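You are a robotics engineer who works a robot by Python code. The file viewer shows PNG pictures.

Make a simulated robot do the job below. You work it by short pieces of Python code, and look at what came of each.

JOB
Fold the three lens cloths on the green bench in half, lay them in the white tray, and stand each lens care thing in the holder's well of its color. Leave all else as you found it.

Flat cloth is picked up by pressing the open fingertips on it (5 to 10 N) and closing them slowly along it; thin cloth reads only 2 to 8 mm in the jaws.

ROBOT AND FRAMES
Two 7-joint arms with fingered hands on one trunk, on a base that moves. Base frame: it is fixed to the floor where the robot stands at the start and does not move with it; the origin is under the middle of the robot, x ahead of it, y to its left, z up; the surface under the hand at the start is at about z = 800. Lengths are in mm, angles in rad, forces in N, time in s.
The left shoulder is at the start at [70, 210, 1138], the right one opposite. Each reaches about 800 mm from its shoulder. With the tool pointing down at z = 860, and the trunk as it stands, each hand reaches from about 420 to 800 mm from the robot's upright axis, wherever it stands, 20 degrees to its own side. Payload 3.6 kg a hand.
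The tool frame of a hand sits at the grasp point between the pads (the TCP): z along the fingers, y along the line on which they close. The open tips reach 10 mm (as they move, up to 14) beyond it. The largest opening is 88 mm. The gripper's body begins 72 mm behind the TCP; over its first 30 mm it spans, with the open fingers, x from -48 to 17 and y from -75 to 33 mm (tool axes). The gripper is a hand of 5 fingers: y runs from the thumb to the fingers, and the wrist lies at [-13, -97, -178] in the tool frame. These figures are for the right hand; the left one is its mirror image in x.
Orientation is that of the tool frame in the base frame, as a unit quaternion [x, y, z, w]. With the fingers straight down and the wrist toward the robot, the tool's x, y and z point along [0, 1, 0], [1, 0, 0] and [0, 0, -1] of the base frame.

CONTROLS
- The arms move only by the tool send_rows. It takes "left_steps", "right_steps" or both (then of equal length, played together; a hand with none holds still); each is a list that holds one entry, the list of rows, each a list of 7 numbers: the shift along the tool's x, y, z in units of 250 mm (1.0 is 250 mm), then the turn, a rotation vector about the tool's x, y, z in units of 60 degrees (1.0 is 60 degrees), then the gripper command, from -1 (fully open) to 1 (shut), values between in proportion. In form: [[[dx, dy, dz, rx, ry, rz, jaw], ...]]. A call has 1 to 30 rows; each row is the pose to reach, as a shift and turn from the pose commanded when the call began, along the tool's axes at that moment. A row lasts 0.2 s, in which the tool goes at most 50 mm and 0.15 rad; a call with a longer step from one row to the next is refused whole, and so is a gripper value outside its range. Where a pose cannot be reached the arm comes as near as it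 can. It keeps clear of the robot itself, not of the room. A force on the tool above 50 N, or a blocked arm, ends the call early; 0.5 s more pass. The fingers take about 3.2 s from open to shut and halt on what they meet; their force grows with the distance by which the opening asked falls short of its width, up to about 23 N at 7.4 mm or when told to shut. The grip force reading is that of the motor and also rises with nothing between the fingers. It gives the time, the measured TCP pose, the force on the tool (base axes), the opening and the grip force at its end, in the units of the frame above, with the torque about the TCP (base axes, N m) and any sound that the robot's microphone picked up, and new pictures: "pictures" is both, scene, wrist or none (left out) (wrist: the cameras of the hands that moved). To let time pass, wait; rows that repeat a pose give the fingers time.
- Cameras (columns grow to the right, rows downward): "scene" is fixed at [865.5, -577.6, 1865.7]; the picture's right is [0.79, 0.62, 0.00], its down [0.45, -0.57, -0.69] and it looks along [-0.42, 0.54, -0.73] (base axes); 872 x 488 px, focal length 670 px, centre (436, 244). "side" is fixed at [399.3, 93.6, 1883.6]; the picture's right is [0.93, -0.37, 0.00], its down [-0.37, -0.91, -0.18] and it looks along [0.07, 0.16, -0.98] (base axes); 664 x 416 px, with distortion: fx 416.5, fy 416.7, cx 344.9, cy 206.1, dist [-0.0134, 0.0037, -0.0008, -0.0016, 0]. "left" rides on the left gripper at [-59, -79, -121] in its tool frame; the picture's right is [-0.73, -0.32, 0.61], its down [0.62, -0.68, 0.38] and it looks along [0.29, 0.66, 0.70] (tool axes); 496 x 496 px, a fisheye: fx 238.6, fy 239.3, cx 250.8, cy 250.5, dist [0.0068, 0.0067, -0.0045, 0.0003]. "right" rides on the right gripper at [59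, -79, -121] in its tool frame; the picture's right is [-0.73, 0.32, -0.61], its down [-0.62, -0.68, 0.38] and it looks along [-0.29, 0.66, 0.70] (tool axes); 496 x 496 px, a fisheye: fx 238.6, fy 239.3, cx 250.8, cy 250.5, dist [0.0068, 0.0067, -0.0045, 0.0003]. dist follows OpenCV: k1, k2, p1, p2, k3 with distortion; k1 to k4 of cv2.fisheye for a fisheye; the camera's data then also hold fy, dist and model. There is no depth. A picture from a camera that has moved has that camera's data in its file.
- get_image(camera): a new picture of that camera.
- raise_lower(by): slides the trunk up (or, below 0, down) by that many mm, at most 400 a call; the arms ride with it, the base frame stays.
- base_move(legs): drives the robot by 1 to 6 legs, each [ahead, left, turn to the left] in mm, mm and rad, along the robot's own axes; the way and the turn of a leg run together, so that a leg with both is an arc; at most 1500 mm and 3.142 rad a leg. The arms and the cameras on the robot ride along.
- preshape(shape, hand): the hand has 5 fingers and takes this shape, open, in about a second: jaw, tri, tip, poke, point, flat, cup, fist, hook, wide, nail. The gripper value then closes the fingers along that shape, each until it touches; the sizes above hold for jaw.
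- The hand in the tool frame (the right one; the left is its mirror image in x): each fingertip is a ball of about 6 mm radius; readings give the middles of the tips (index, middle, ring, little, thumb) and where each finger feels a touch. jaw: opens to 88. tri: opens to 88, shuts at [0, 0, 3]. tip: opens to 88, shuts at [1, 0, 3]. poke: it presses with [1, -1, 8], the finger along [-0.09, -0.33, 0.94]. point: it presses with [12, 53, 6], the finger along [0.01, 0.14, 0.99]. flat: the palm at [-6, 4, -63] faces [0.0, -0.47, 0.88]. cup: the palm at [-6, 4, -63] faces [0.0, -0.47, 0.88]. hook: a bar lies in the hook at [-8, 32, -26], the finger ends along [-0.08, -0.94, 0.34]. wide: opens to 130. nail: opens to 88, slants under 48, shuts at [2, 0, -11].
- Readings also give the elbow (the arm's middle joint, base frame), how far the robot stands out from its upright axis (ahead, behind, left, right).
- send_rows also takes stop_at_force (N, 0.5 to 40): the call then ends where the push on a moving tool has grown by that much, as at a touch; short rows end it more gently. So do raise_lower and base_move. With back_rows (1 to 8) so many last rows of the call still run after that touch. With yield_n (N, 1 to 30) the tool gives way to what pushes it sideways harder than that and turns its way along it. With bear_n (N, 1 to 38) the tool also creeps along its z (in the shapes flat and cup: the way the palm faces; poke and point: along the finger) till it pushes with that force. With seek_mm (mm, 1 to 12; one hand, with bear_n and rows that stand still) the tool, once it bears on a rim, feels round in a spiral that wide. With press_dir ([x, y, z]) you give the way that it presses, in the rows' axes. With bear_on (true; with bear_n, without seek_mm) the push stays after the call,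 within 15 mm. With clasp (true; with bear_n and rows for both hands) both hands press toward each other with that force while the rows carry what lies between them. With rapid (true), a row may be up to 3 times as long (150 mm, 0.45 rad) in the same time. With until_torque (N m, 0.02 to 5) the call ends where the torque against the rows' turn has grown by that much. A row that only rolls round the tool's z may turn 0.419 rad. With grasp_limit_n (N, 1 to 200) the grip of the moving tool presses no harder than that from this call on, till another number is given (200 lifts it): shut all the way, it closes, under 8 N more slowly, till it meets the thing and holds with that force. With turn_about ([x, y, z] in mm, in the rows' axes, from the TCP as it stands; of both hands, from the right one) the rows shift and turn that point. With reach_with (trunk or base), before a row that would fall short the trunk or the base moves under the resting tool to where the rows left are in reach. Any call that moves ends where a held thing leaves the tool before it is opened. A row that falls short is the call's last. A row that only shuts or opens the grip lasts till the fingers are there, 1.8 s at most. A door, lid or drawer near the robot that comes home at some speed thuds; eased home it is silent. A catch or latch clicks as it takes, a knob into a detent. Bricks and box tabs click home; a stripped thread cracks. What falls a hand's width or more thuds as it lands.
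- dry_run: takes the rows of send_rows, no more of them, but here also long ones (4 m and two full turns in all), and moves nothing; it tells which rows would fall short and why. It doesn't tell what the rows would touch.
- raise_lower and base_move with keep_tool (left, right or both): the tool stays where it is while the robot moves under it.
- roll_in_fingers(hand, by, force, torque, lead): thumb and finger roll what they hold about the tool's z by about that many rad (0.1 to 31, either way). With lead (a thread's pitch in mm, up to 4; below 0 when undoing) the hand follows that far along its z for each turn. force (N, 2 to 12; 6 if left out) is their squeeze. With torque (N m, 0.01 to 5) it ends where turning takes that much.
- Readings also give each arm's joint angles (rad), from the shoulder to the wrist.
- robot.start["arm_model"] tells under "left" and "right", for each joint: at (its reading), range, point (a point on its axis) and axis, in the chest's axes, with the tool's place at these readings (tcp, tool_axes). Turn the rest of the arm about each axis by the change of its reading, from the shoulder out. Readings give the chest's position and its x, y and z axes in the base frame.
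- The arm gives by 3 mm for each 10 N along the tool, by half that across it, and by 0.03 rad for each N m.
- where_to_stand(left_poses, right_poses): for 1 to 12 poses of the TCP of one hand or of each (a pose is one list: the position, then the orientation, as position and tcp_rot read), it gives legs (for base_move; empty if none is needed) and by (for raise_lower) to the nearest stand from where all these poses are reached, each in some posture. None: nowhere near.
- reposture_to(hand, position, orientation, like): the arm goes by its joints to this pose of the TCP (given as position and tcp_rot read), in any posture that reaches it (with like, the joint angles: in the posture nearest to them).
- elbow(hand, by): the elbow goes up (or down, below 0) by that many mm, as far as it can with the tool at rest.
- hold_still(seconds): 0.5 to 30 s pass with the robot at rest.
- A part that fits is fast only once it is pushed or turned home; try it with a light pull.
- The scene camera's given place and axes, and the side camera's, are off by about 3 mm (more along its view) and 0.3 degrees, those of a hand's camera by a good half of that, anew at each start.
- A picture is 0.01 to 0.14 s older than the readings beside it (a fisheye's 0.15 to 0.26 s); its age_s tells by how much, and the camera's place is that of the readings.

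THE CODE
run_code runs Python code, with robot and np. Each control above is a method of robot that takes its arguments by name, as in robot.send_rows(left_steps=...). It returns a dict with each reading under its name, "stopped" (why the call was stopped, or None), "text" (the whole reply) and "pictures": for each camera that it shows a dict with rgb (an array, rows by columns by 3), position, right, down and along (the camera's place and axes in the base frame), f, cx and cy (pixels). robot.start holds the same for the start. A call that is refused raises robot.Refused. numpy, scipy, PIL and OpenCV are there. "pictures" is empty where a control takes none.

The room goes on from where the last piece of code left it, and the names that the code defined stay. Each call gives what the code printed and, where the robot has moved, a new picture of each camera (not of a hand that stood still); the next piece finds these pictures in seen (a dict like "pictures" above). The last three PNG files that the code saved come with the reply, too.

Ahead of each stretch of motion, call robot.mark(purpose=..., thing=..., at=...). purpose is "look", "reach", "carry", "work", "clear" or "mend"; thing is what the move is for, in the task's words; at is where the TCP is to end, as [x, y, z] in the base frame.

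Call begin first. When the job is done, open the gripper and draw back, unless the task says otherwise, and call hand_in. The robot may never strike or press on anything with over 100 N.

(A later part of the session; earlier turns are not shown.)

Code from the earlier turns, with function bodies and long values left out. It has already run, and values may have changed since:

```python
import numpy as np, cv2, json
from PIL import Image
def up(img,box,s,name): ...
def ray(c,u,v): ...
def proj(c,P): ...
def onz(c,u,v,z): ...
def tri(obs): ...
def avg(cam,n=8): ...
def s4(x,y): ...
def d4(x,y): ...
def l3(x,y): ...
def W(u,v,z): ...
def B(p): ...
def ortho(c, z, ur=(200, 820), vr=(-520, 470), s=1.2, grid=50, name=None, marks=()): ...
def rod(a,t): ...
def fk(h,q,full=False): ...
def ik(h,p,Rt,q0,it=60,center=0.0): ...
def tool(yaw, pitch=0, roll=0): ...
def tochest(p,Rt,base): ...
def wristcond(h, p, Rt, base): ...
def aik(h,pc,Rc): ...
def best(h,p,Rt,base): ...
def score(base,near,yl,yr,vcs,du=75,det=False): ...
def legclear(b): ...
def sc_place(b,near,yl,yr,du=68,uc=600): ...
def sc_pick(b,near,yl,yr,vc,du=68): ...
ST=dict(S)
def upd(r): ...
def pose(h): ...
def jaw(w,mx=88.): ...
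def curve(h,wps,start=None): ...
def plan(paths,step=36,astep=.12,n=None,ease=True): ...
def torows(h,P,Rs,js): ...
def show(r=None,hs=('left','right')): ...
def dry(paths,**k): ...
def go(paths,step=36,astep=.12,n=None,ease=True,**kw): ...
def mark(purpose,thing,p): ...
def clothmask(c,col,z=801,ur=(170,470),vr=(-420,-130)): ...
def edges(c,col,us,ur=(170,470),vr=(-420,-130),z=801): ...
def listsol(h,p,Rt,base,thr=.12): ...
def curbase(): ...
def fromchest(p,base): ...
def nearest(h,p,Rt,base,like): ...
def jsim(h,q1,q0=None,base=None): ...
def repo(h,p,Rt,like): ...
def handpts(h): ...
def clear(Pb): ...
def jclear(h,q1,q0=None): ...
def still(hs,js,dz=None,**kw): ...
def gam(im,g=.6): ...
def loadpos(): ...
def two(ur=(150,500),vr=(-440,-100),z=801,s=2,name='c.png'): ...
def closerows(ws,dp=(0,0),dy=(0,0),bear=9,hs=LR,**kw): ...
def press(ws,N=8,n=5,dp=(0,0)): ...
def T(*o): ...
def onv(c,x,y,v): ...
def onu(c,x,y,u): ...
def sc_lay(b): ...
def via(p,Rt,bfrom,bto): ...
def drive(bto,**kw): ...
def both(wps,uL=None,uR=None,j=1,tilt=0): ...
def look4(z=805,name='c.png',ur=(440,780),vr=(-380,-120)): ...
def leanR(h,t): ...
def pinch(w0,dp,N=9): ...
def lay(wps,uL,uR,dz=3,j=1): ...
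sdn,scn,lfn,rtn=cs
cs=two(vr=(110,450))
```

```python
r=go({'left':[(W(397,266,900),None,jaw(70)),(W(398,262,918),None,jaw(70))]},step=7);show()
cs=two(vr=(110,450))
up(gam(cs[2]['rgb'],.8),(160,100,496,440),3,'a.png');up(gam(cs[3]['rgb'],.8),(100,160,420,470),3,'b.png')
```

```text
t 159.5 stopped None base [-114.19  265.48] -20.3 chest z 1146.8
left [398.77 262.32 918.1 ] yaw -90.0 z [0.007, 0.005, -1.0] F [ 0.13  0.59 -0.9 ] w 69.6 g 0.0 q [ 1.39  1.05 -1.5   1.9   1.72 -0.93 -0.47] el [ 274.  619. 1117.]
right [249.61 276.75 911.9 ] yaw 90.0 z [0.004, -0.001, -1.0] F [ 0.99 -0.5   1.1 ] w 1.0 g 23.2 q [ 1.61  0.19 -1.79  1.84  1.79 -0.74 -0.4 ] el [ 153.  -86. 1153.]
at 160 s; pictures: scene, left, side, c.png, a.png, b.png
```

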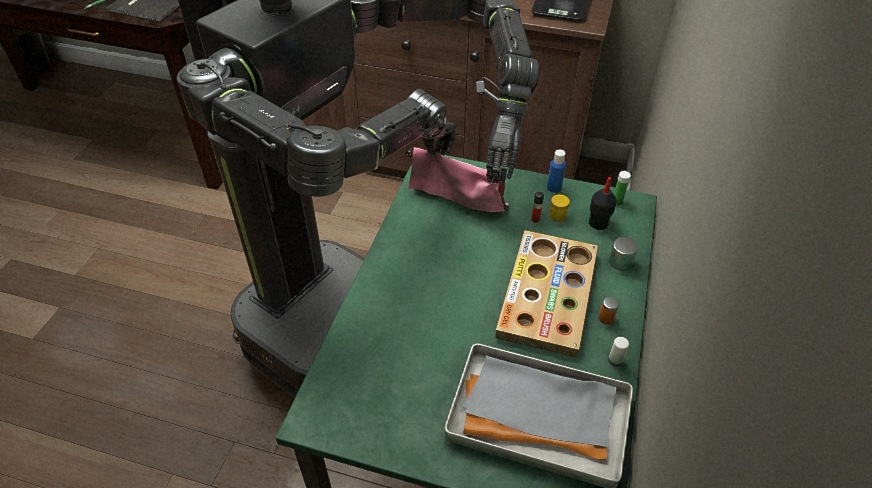

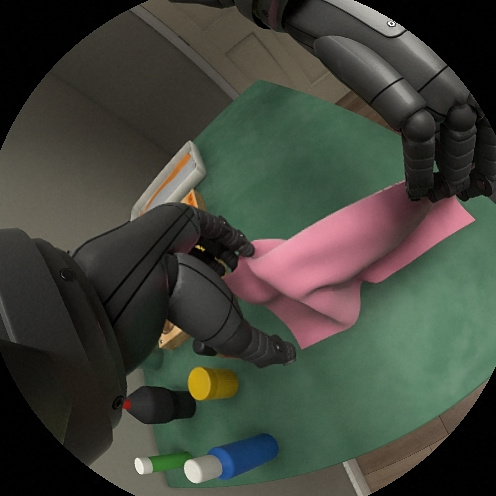

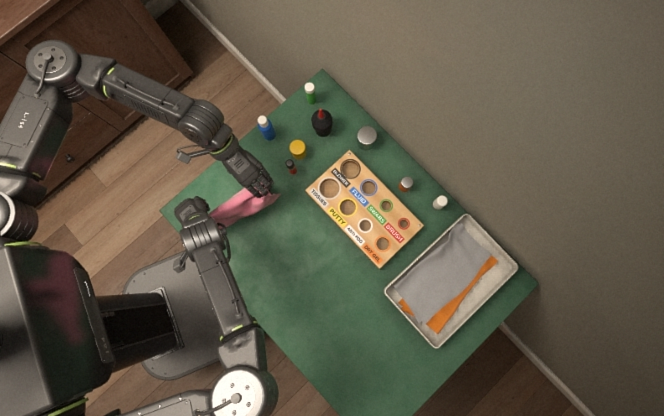

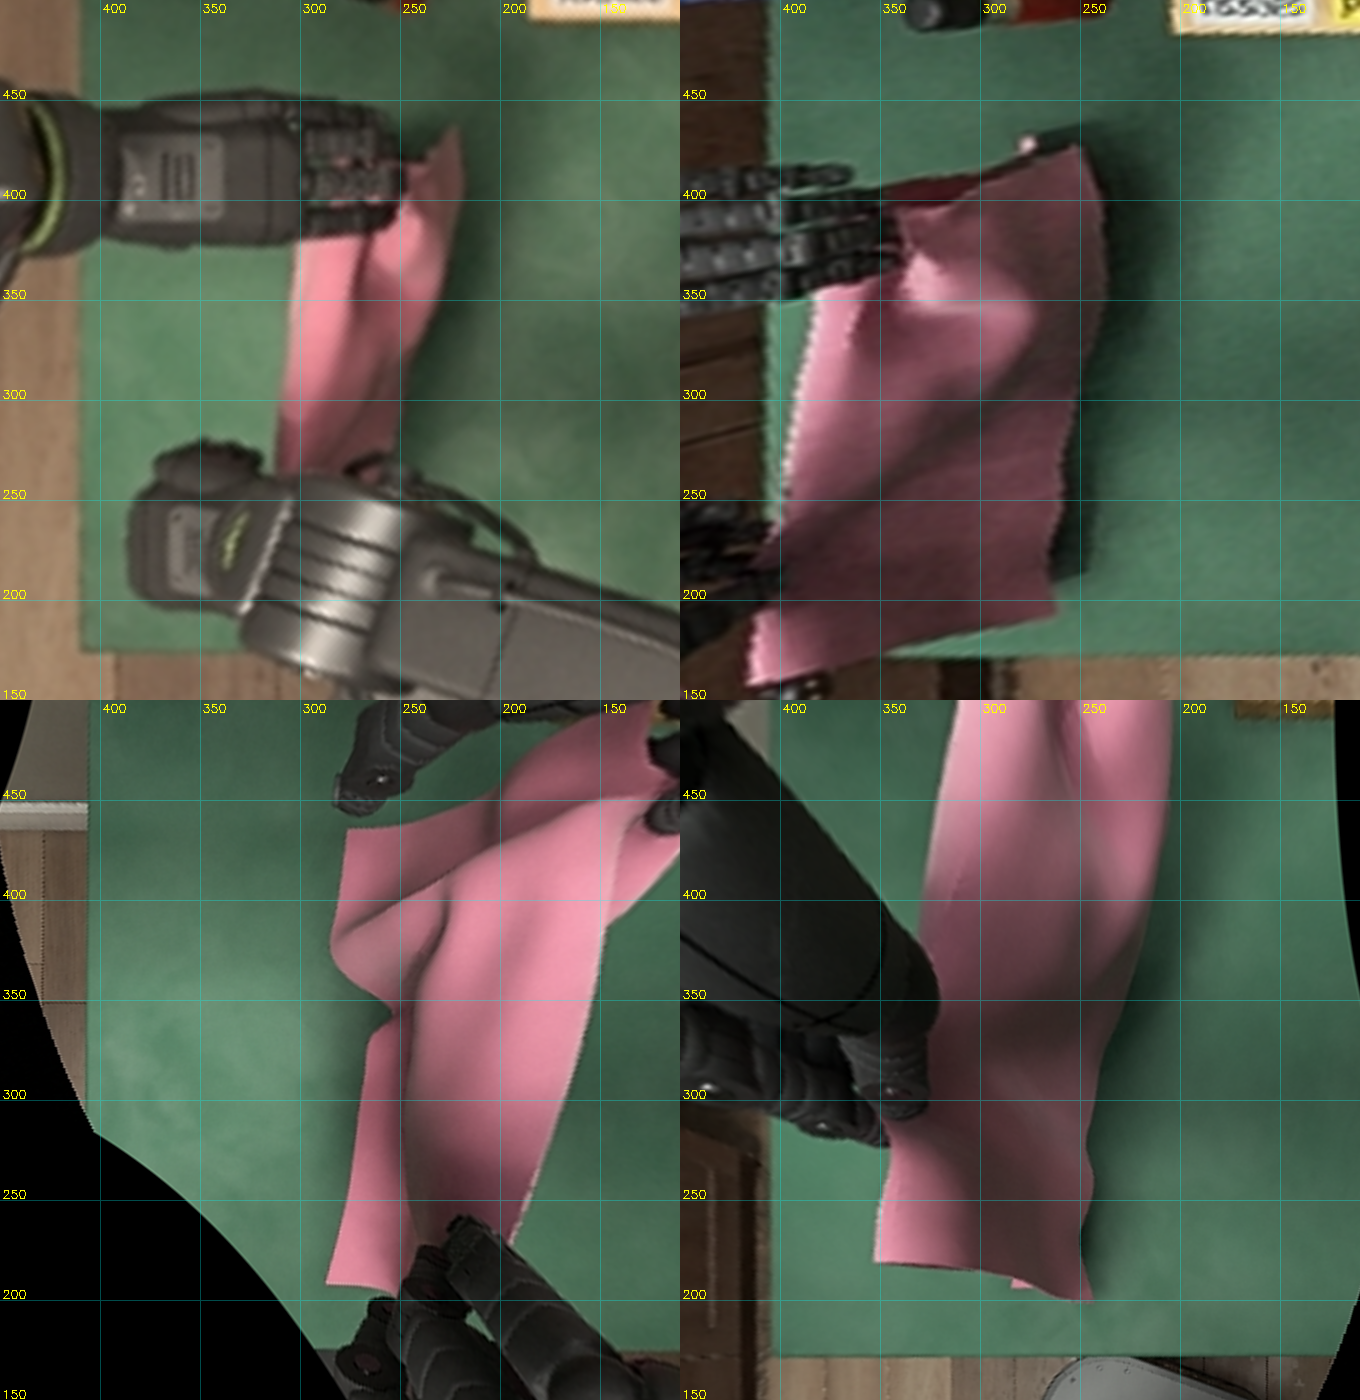

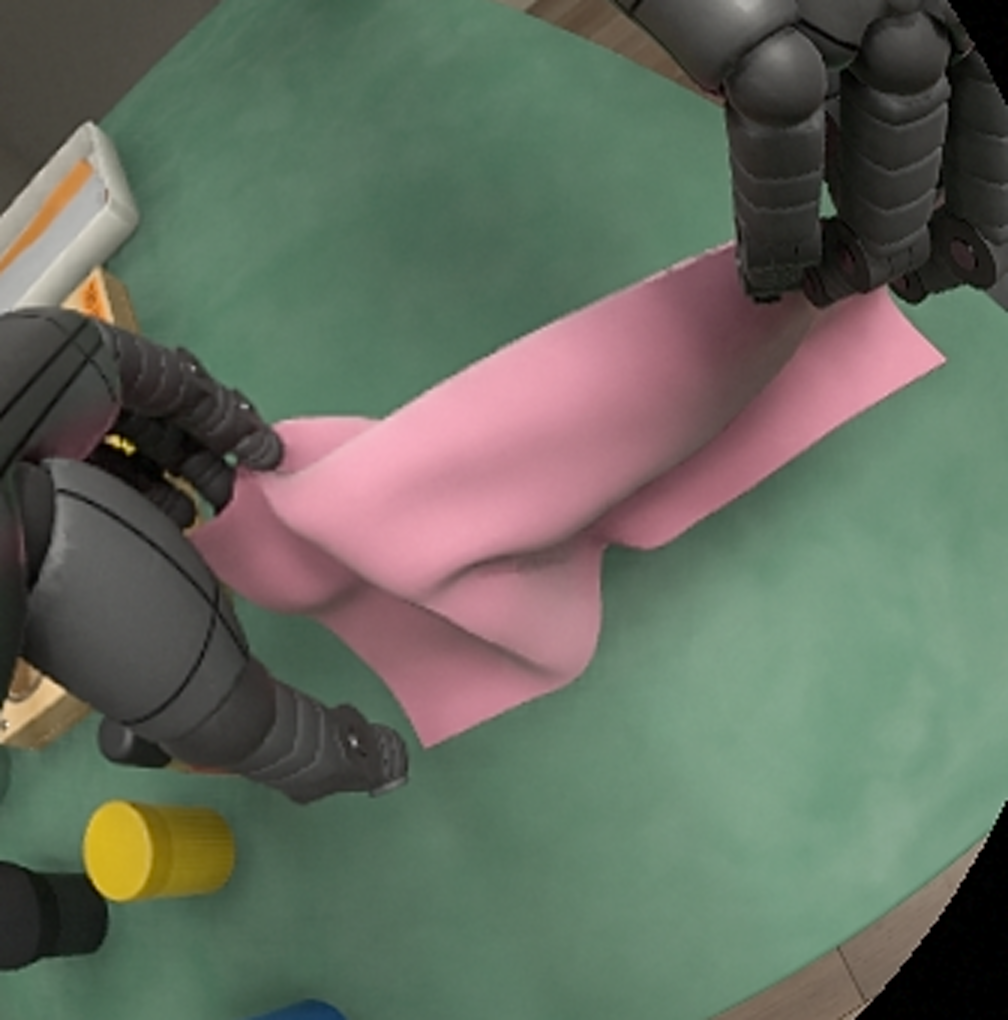

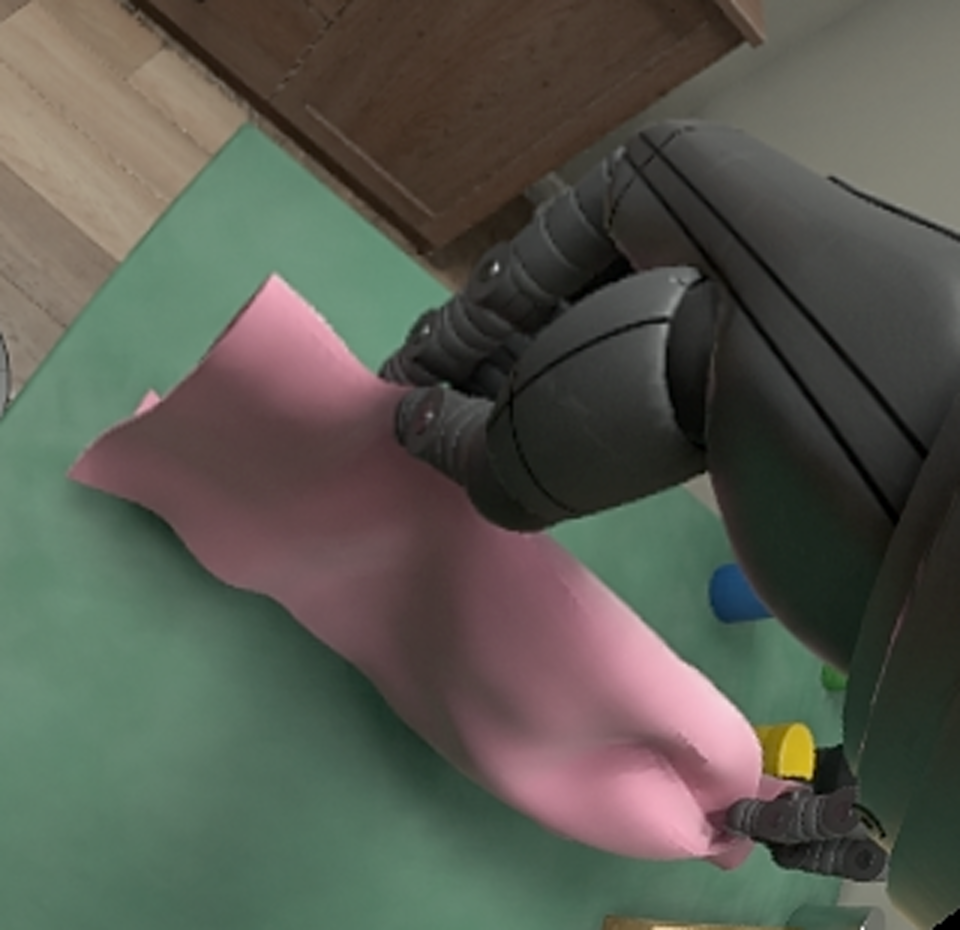

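```python
show()
cs={k:avg(k,3) for k in ['side','scene','left','right']}
from PIL import Image
Image.fromarray(np.hstack([cs['left']['rgb'],cs['right']['rgb']]).astype(np.uint8)).resize((1984,992),Image.LANCZOS).save('a.png')
Image.fromarray(cs['scene']['rgb'].astype(np.uint8)).resize((1744,976),Image.LANCZOS).save('b.png')
Image.fromarray(cs['side']['rgb'].astype(np.uint8)).resize((1328,832),Image.LANCZOS).save('c.png')
```

```text
t 159.5 stopped None base [-114.19  265.48] -20.3 chest z 1146.8
left [398.77 262.32 918.1 ] yaw -90.0 z [0.007, 0.005, -1.0] F [ 0.13  0.59 -0.9 ] w 69.6 g 0.0 q [ 1.39  1.05 -1.5   1.9   1.72 -0.93 -0.47] el [ 274.  619. 1117.]
right [249.61 276.75 911.9 ] yaw 90.0 z [0.004, -0.001, -1.0] F [ 0.99 -0.5   1.1 ] w 1.0 g 23.2 q [ 1.61  0.19 -1.79  1.84  1.79 -0.74 -0.4 ] el [ 153.  -86. 1153.]
at 160 s; pictures: a.png, b.png, c.png
```

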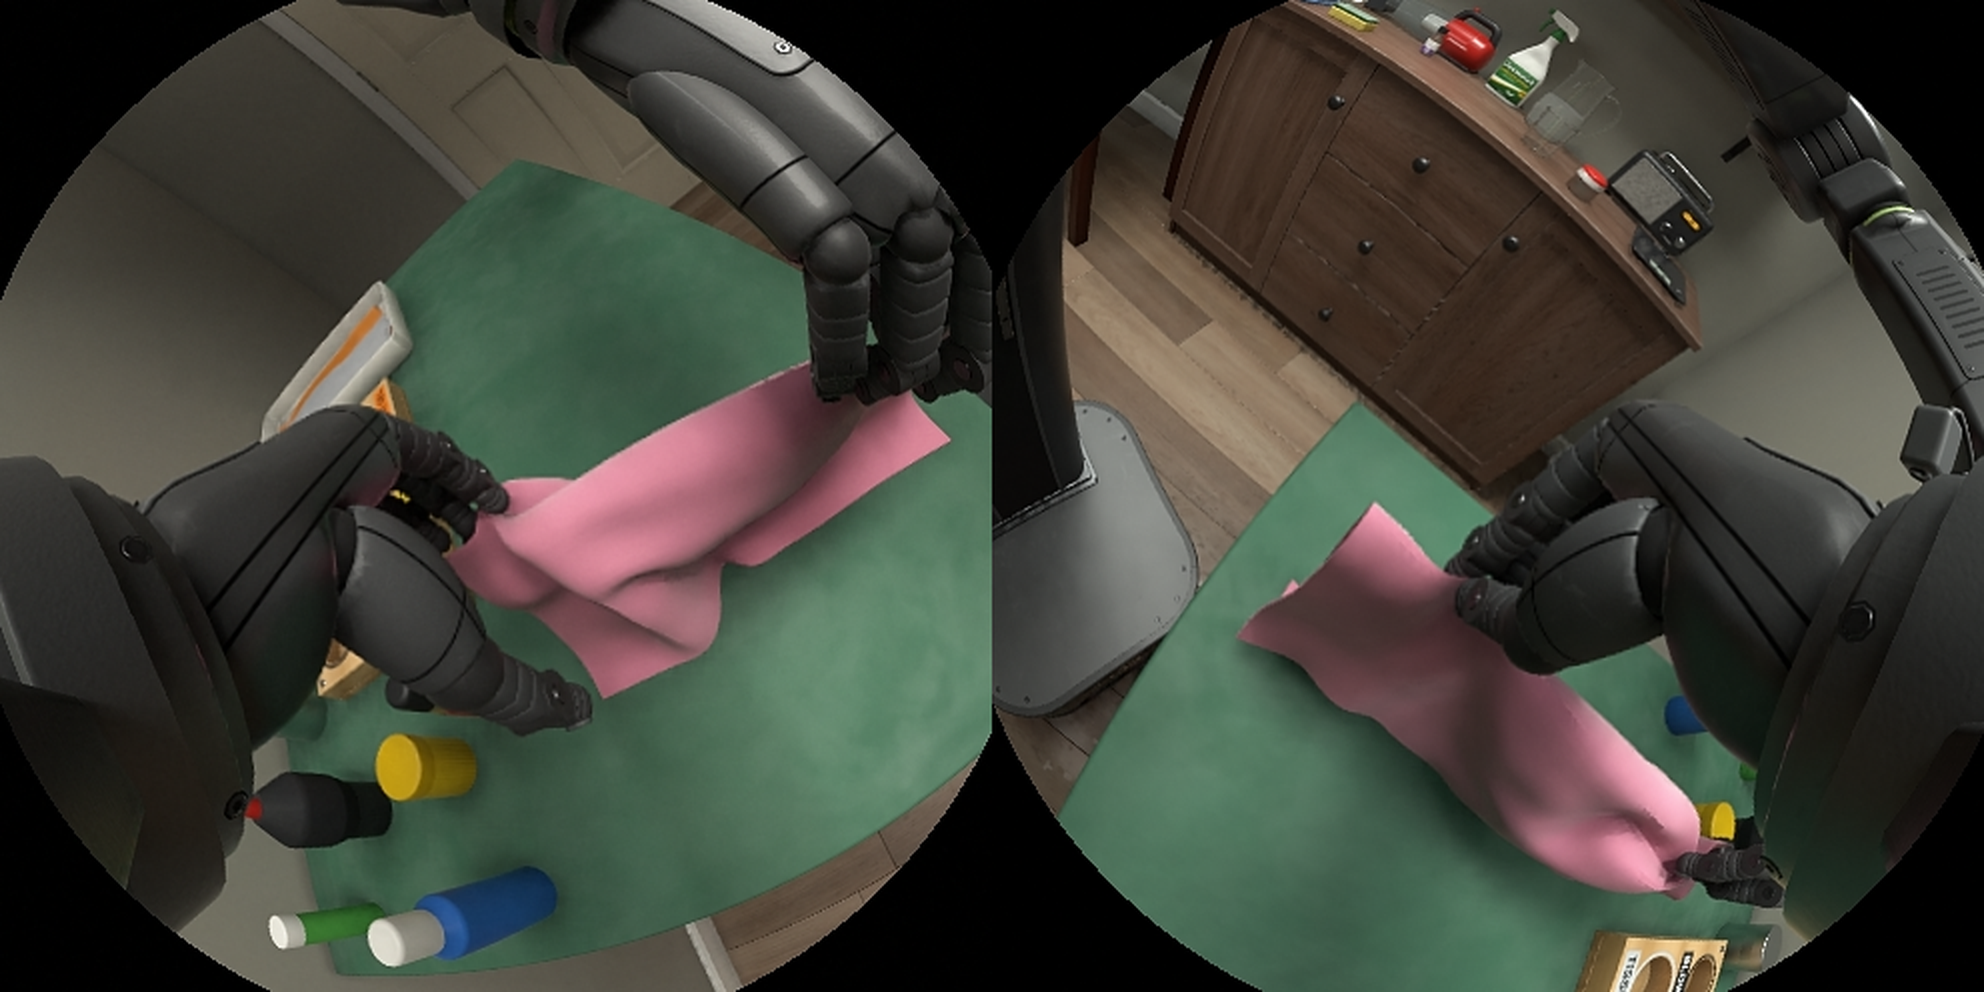

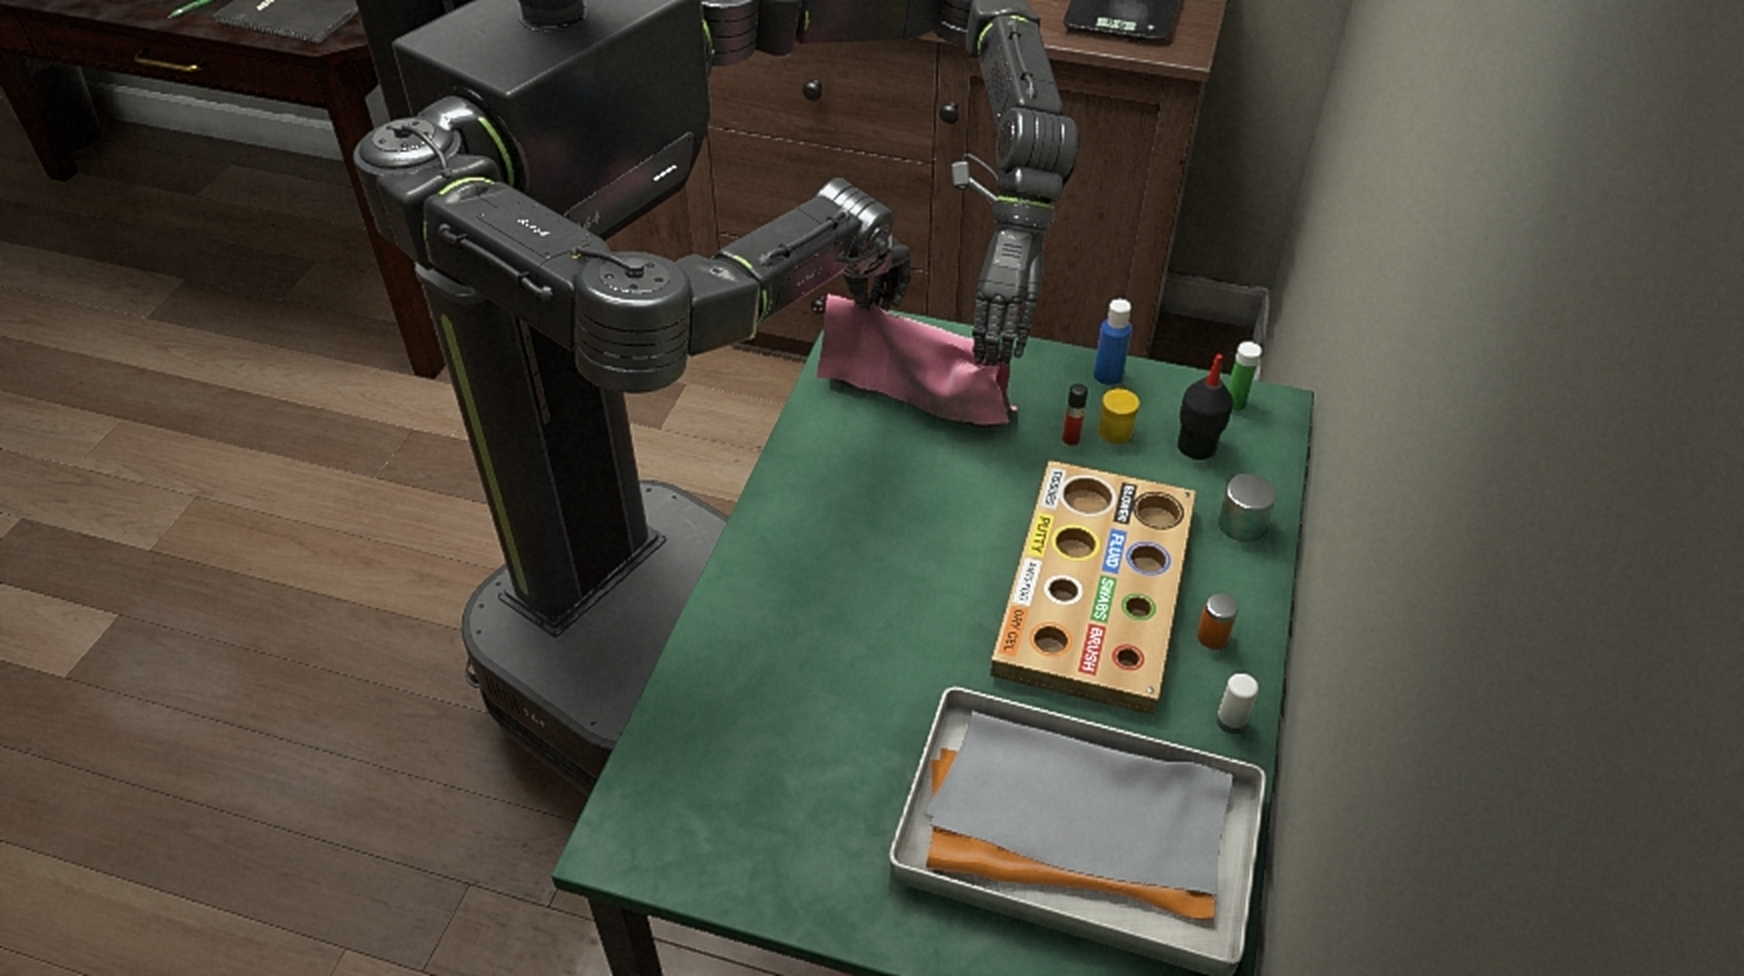

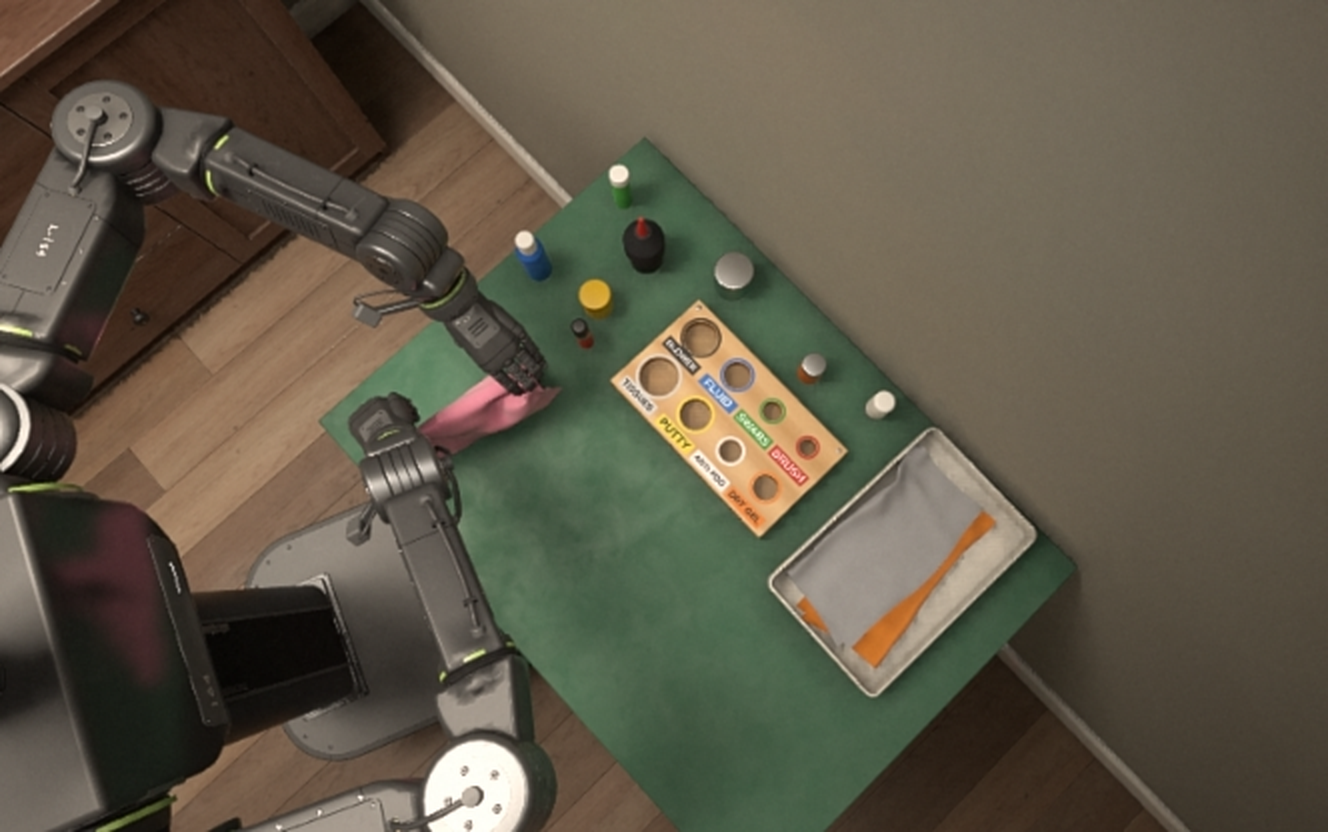

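```python
cs={k:avg(k,6) for k in ['side','scene','left','right']}
def g(im,gm=0.6): return (255*(im/255.)**gm).astype(np.uint8)
up(g(cs['left']['rgb']),(180,210,310,320),8,'a.png')
up(g(cs['right']['rgb']),(300,385,420,470),9,'b.png')
up(g(cs['scene']['rgb']),(460,140,540,225),10,'c.png')
print({k:v for k,v in ST.items() if k.startswith('left') and k not in('pictures',)})
print(ST['text'])
```

```text
{'left_position': [274.2, 390.7, 918.1], 'left_tcp_rot': [0.982, 0.187, 0.003, -0.003], 'left_contact_force': [-0.1, 0.6, -0.9], 'left_torque': [-0.12, -0.01, -0.05], 'left_gripper_width': 69.6, 'left_grasp_force': 0.0, 'left_shape': 'jaw', 'left_fingertips': [[-4.9, 40.7, 2.9], [10.3, 41.0, 3.1], [23.1, 40.8, 0.1], [36.1, 41.2, -12.1], [-0.7, -42.0, 2.1]], 'left_joint angles': [1.391, 1.052, -1.501, 1.895, 1.724, -0.927, -0.473], 'left_elbow': [27.0, 676.0, 1117.0], "left joints allow a turn about the tool's z of": [1.396, -1.047], 'left_mean force': [-2.86, -5.91, 8.06]}
time: 159.5
left_position: [274.2, 390.7, 918.1]
left_tcp_rot: [0.982, 0.187, 0.003, -0.003]
left_contact_force: [-0.1, 0.6, -0.9]
left_torque: [-0.12, -0.01, -0.05]
left_gripper_width: 69.6
left_grasp_force: 0.0
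left_shape: jaw
left_fingertips: [[-4.9, 40.7, 2.9], [10.3, 41.0, 3.1], [23.1, 40.8, 0.1], [36.1, 41.2, -12.1], [-0.7, -42.0, 2.1]]
left_joint angles: [1.391, 1.052, -1.501, 1.895, 1.724, -0.927, -0.473]
left_elbow: [27.0, 676.0, 1117.0]
right_position: [130.2, 349.2, 911.9]
right_tcp_rot: [-0.187, 0.982, 0.0, 0.002]
right_contact_force: [1.1, -0.1, 1.1]
right_torque: [-0.05, 0.08, 0.05]
right_gripper_width: 1.0
right_grasp_force: 23.2
right_shape: jaw
right_fingertips: [[6.1, 5.2, 3.4], [-9.2, 7.4, 1.9], [-22.6, -0.9, 0.3], [-35.4, 0.9, -10.0], [0.3, -1.8, 0.1]]
right_joint angles: [1.613, 0.19, -1.789, 1.845, 1.787, -0.744, -0.398]
right_elbow: [174.0, -24.0, 1153.0]
left joints allow a turn about the tool's z of: [1.396, -1.047]
trunk travel left (down, up): [-682.0, 258.0]
robot x, y, heading: [-203.9, 204.8, 0.022]
stands out: [540.0, 270.0, 530.0, 300.0]
chest position: [-204.1, 209.9, 1146.8]
chest axes: [[0.9998, 0.0217, -0.0029], [-0.0217, 0.9998, -0.0012], [0.0029, 0.0013, 1.0]]
at 160 s; pictures: a.png, b.png, c.png
```

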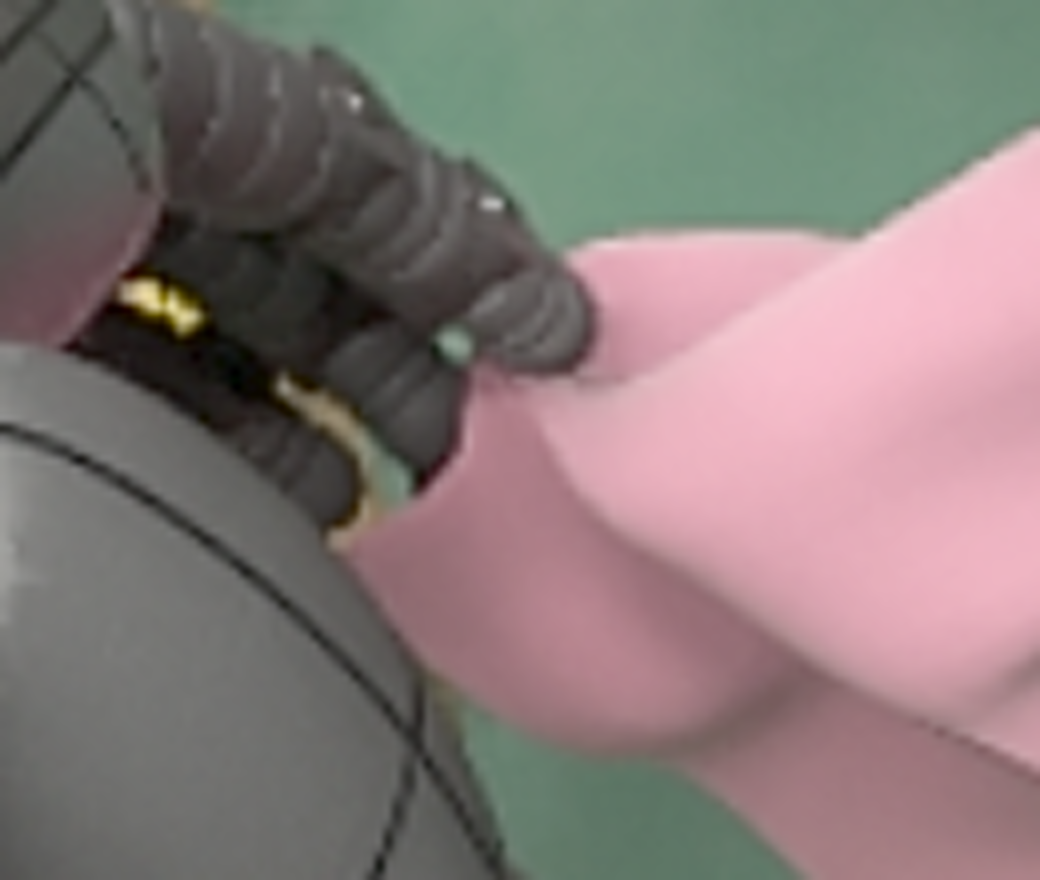

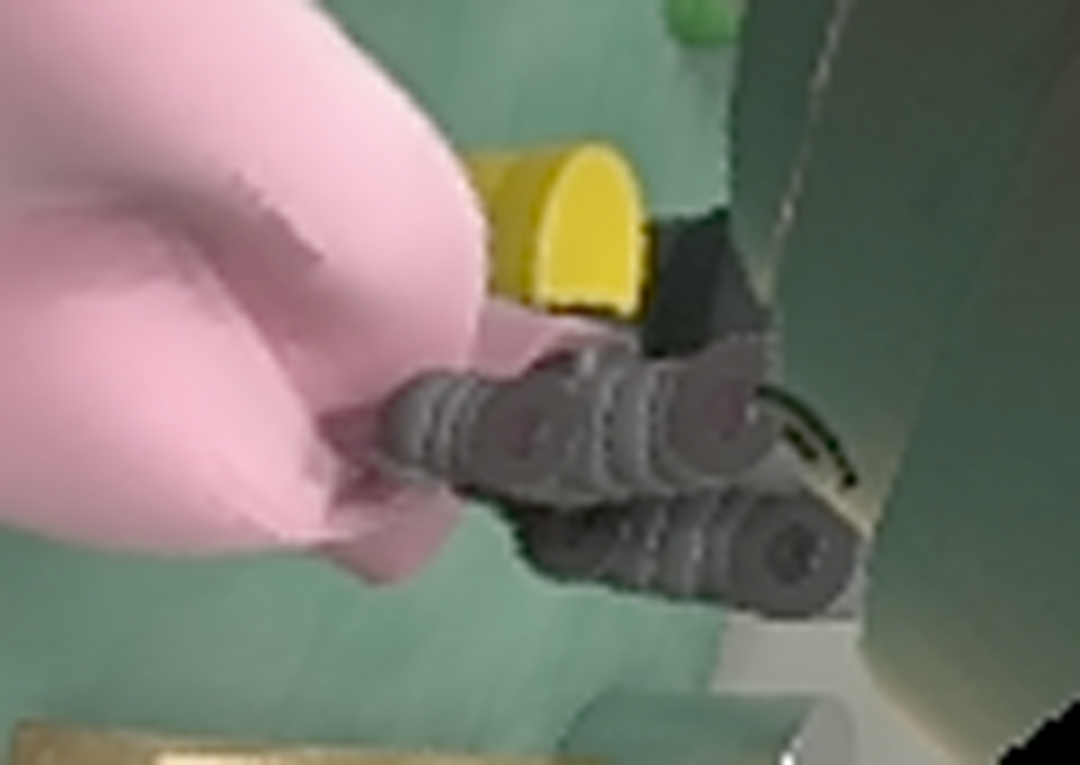

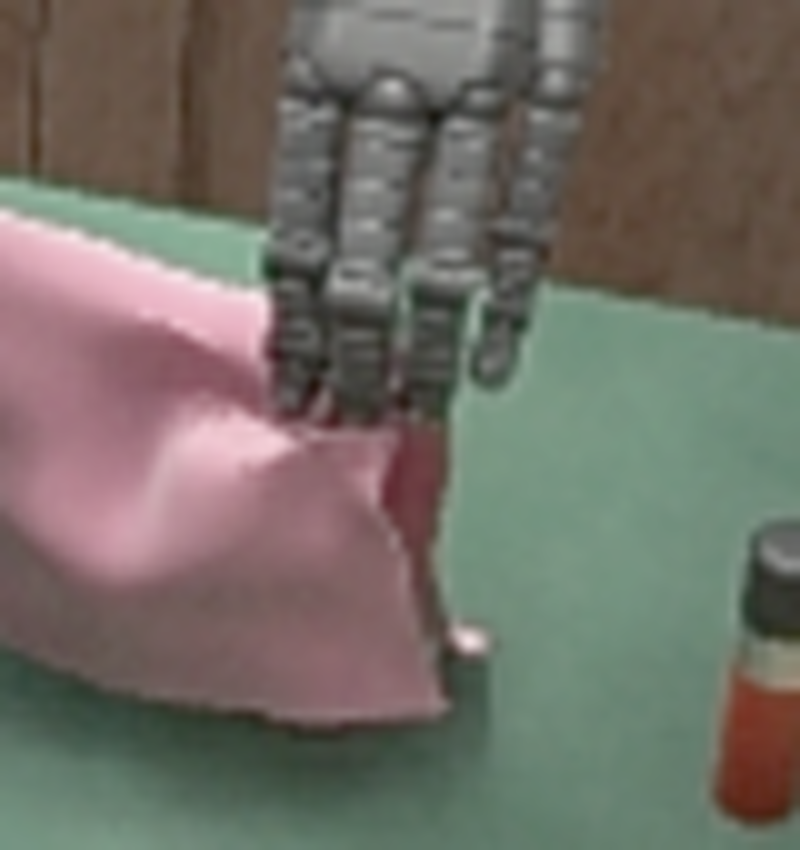

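```python
Rt=tool(-90,0,-22)
sn=np.array([3,41,4.])
pt=W(430,224,945)-Rt@sn
print(B(pt),best('left',pt,Rt,curbase())[0])
mark('mend','pink lens cloth',pt)
r=go({'left':[(pt,Rt,None)]},step=10,astep=.08,stop_at_force=9)
show();print(ST['left_fingertips'])
cs={k:avg(k,2) for k in ['side','scene','left','right']}
Image.fromarray(np.hstack([cs['left']['rgb'],cs['right']['rgb']]).astype(np.uint8)).resize((1984,992),Image.LANCZOS).save('a.png')
up(cs['scene']['rgb'],(380,110,580,240),5,'b.png')
```

```text
[428.72 265.   949.83] 0.36536339215338787
t 161.8 stopped None base [-114.19  265.48] -20.3 chest z 1146.8
left [428.47 264.55 949.2 ] yaw -90.0 z [-0.379, 0.0, -0.925] F [-1.14  1.2  -1.  ] w 70.0 g 0.1 q [ 1.39  0.88 -1.41  1.44  2.14 -1.29 -0.64] el [ 300.  572. 1112.]
right [249.66 276.62 911.9 ] yaw 90.0 z [0.004, -0.001, -1.0] F [ 1.12 -0.44  0.6 ] w 1.0 g 22.8 q [ 1.61  0.19 -1.79  1.85  1.79 -0.74 -0.4 ] el [ 153.  -86. 1154.]
[[-4.9, 40.7, 2.9], [10.3, 41.0, 3.1], [23.1, 40.8, 0.1], [36.1, 41.2, -12.1], [-0.7, -42.0, 2.1]]
at 162 s; pictures: scene, left, side, a.png, b.png
```

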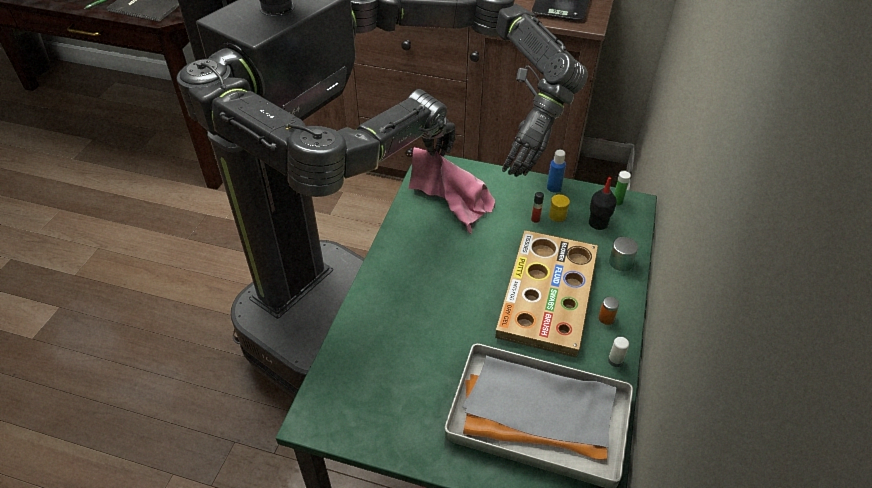

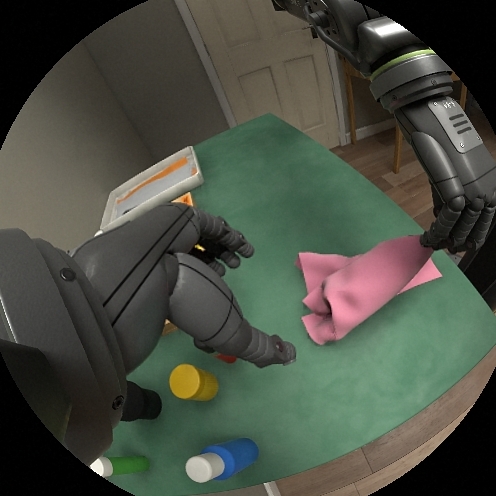

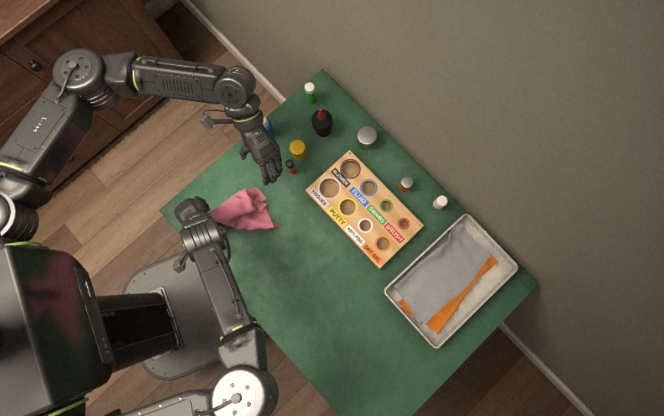

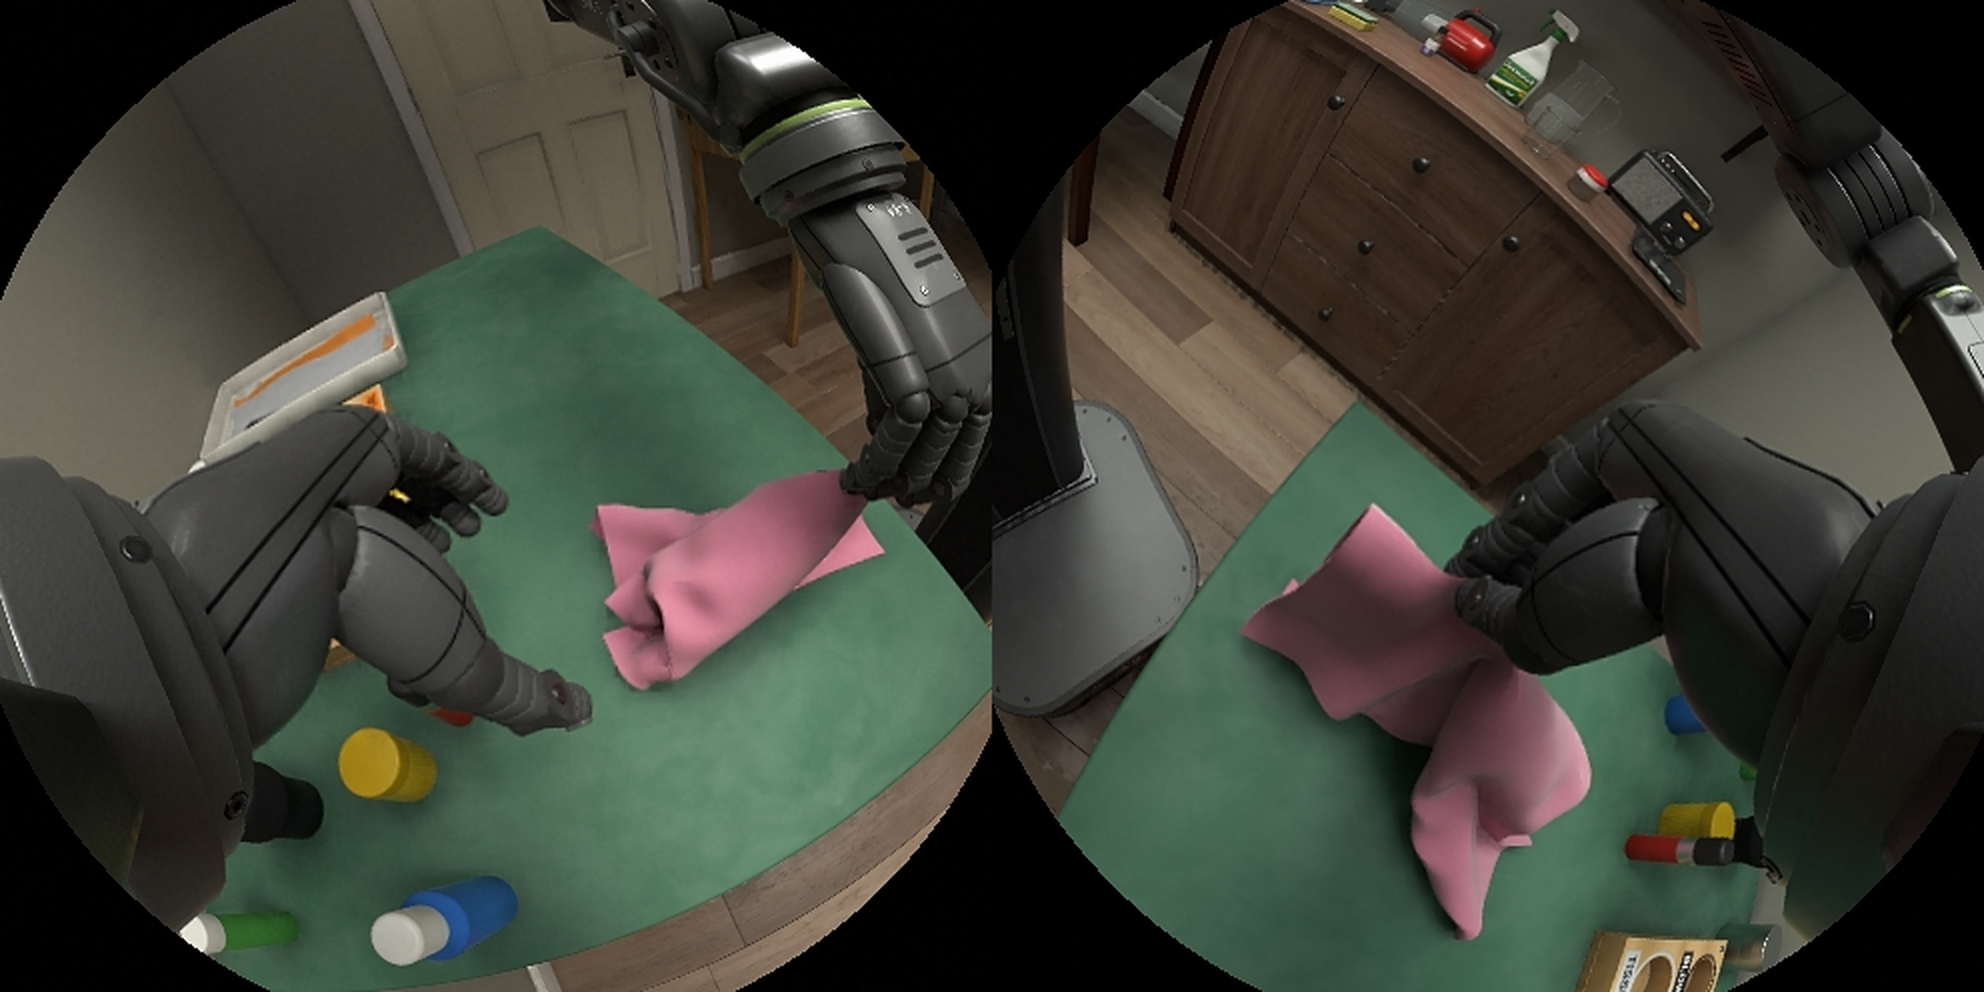

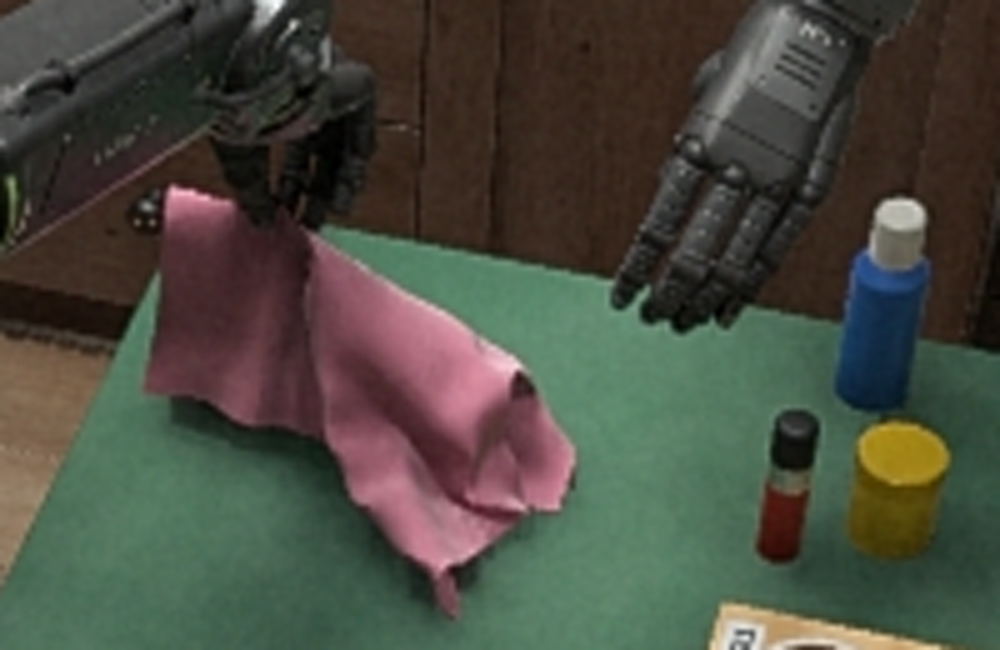

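```python
cs={k:avg(k,8) for k in ['side','scene','left','right']}
def gridup(img,box,s,name,st=10):
    x0,y0,x1,y1=box
    im=cv2.resize(img[y0:y1,x0:x1],None,fx=s,fy=s,interpolation=cv2.INTER_CUBIC).copy()
    for x in range(int(np.ceil(x0/st)*st),x1,st):
        X=int((x-x0+.5)*s);cv2.line(im,(X,0),(X,8),(0,255,255),1);cv2.putText(im,str(x),(X-12,20),0,.4,(255,255,0),1)
    for y in range(int(np.ceil(y0/st)*st),y1,st):
        Y=int((y-y0+.5)*s);cv2.line(im,(0,Y),(8,Y),(0,255,255),1);cv2.putText(im,str(y),(10,Y+4),0,.4,(255,255,0),1)
    for x in range(int(np.ceil(x0/st)*st),x1,st):
        for y in range(int(np.ceil(y0/st)*st),y1,st):
            cv2.circle(im,(int((x-x0+.5)*s),int((y-y0+.5)*s)),1,(0,255,255),-1)
    if name:Image.fromarray(im).save(name)
    return im
gridup(cs['left']['rgb'],(280,225,450,355),8,'a.png')
gridup(cs['right']['rgb'],(110,240,320,480),5,'b.png')
a=gridup(cs['scene']['rgb'],(400,140,505,240),8,None);b=gridup(cs['side']['rgb'],(205,170,285,240),10,None)
b=np.pad(b,((0,a.shape[0]-b.shape[0]),(0,0),(0,0)))
Image.fromarray(np.hstack([a,b])).save('c.png')
```

```text
at 162 s; pictures: a.png, b.png, c.png
```

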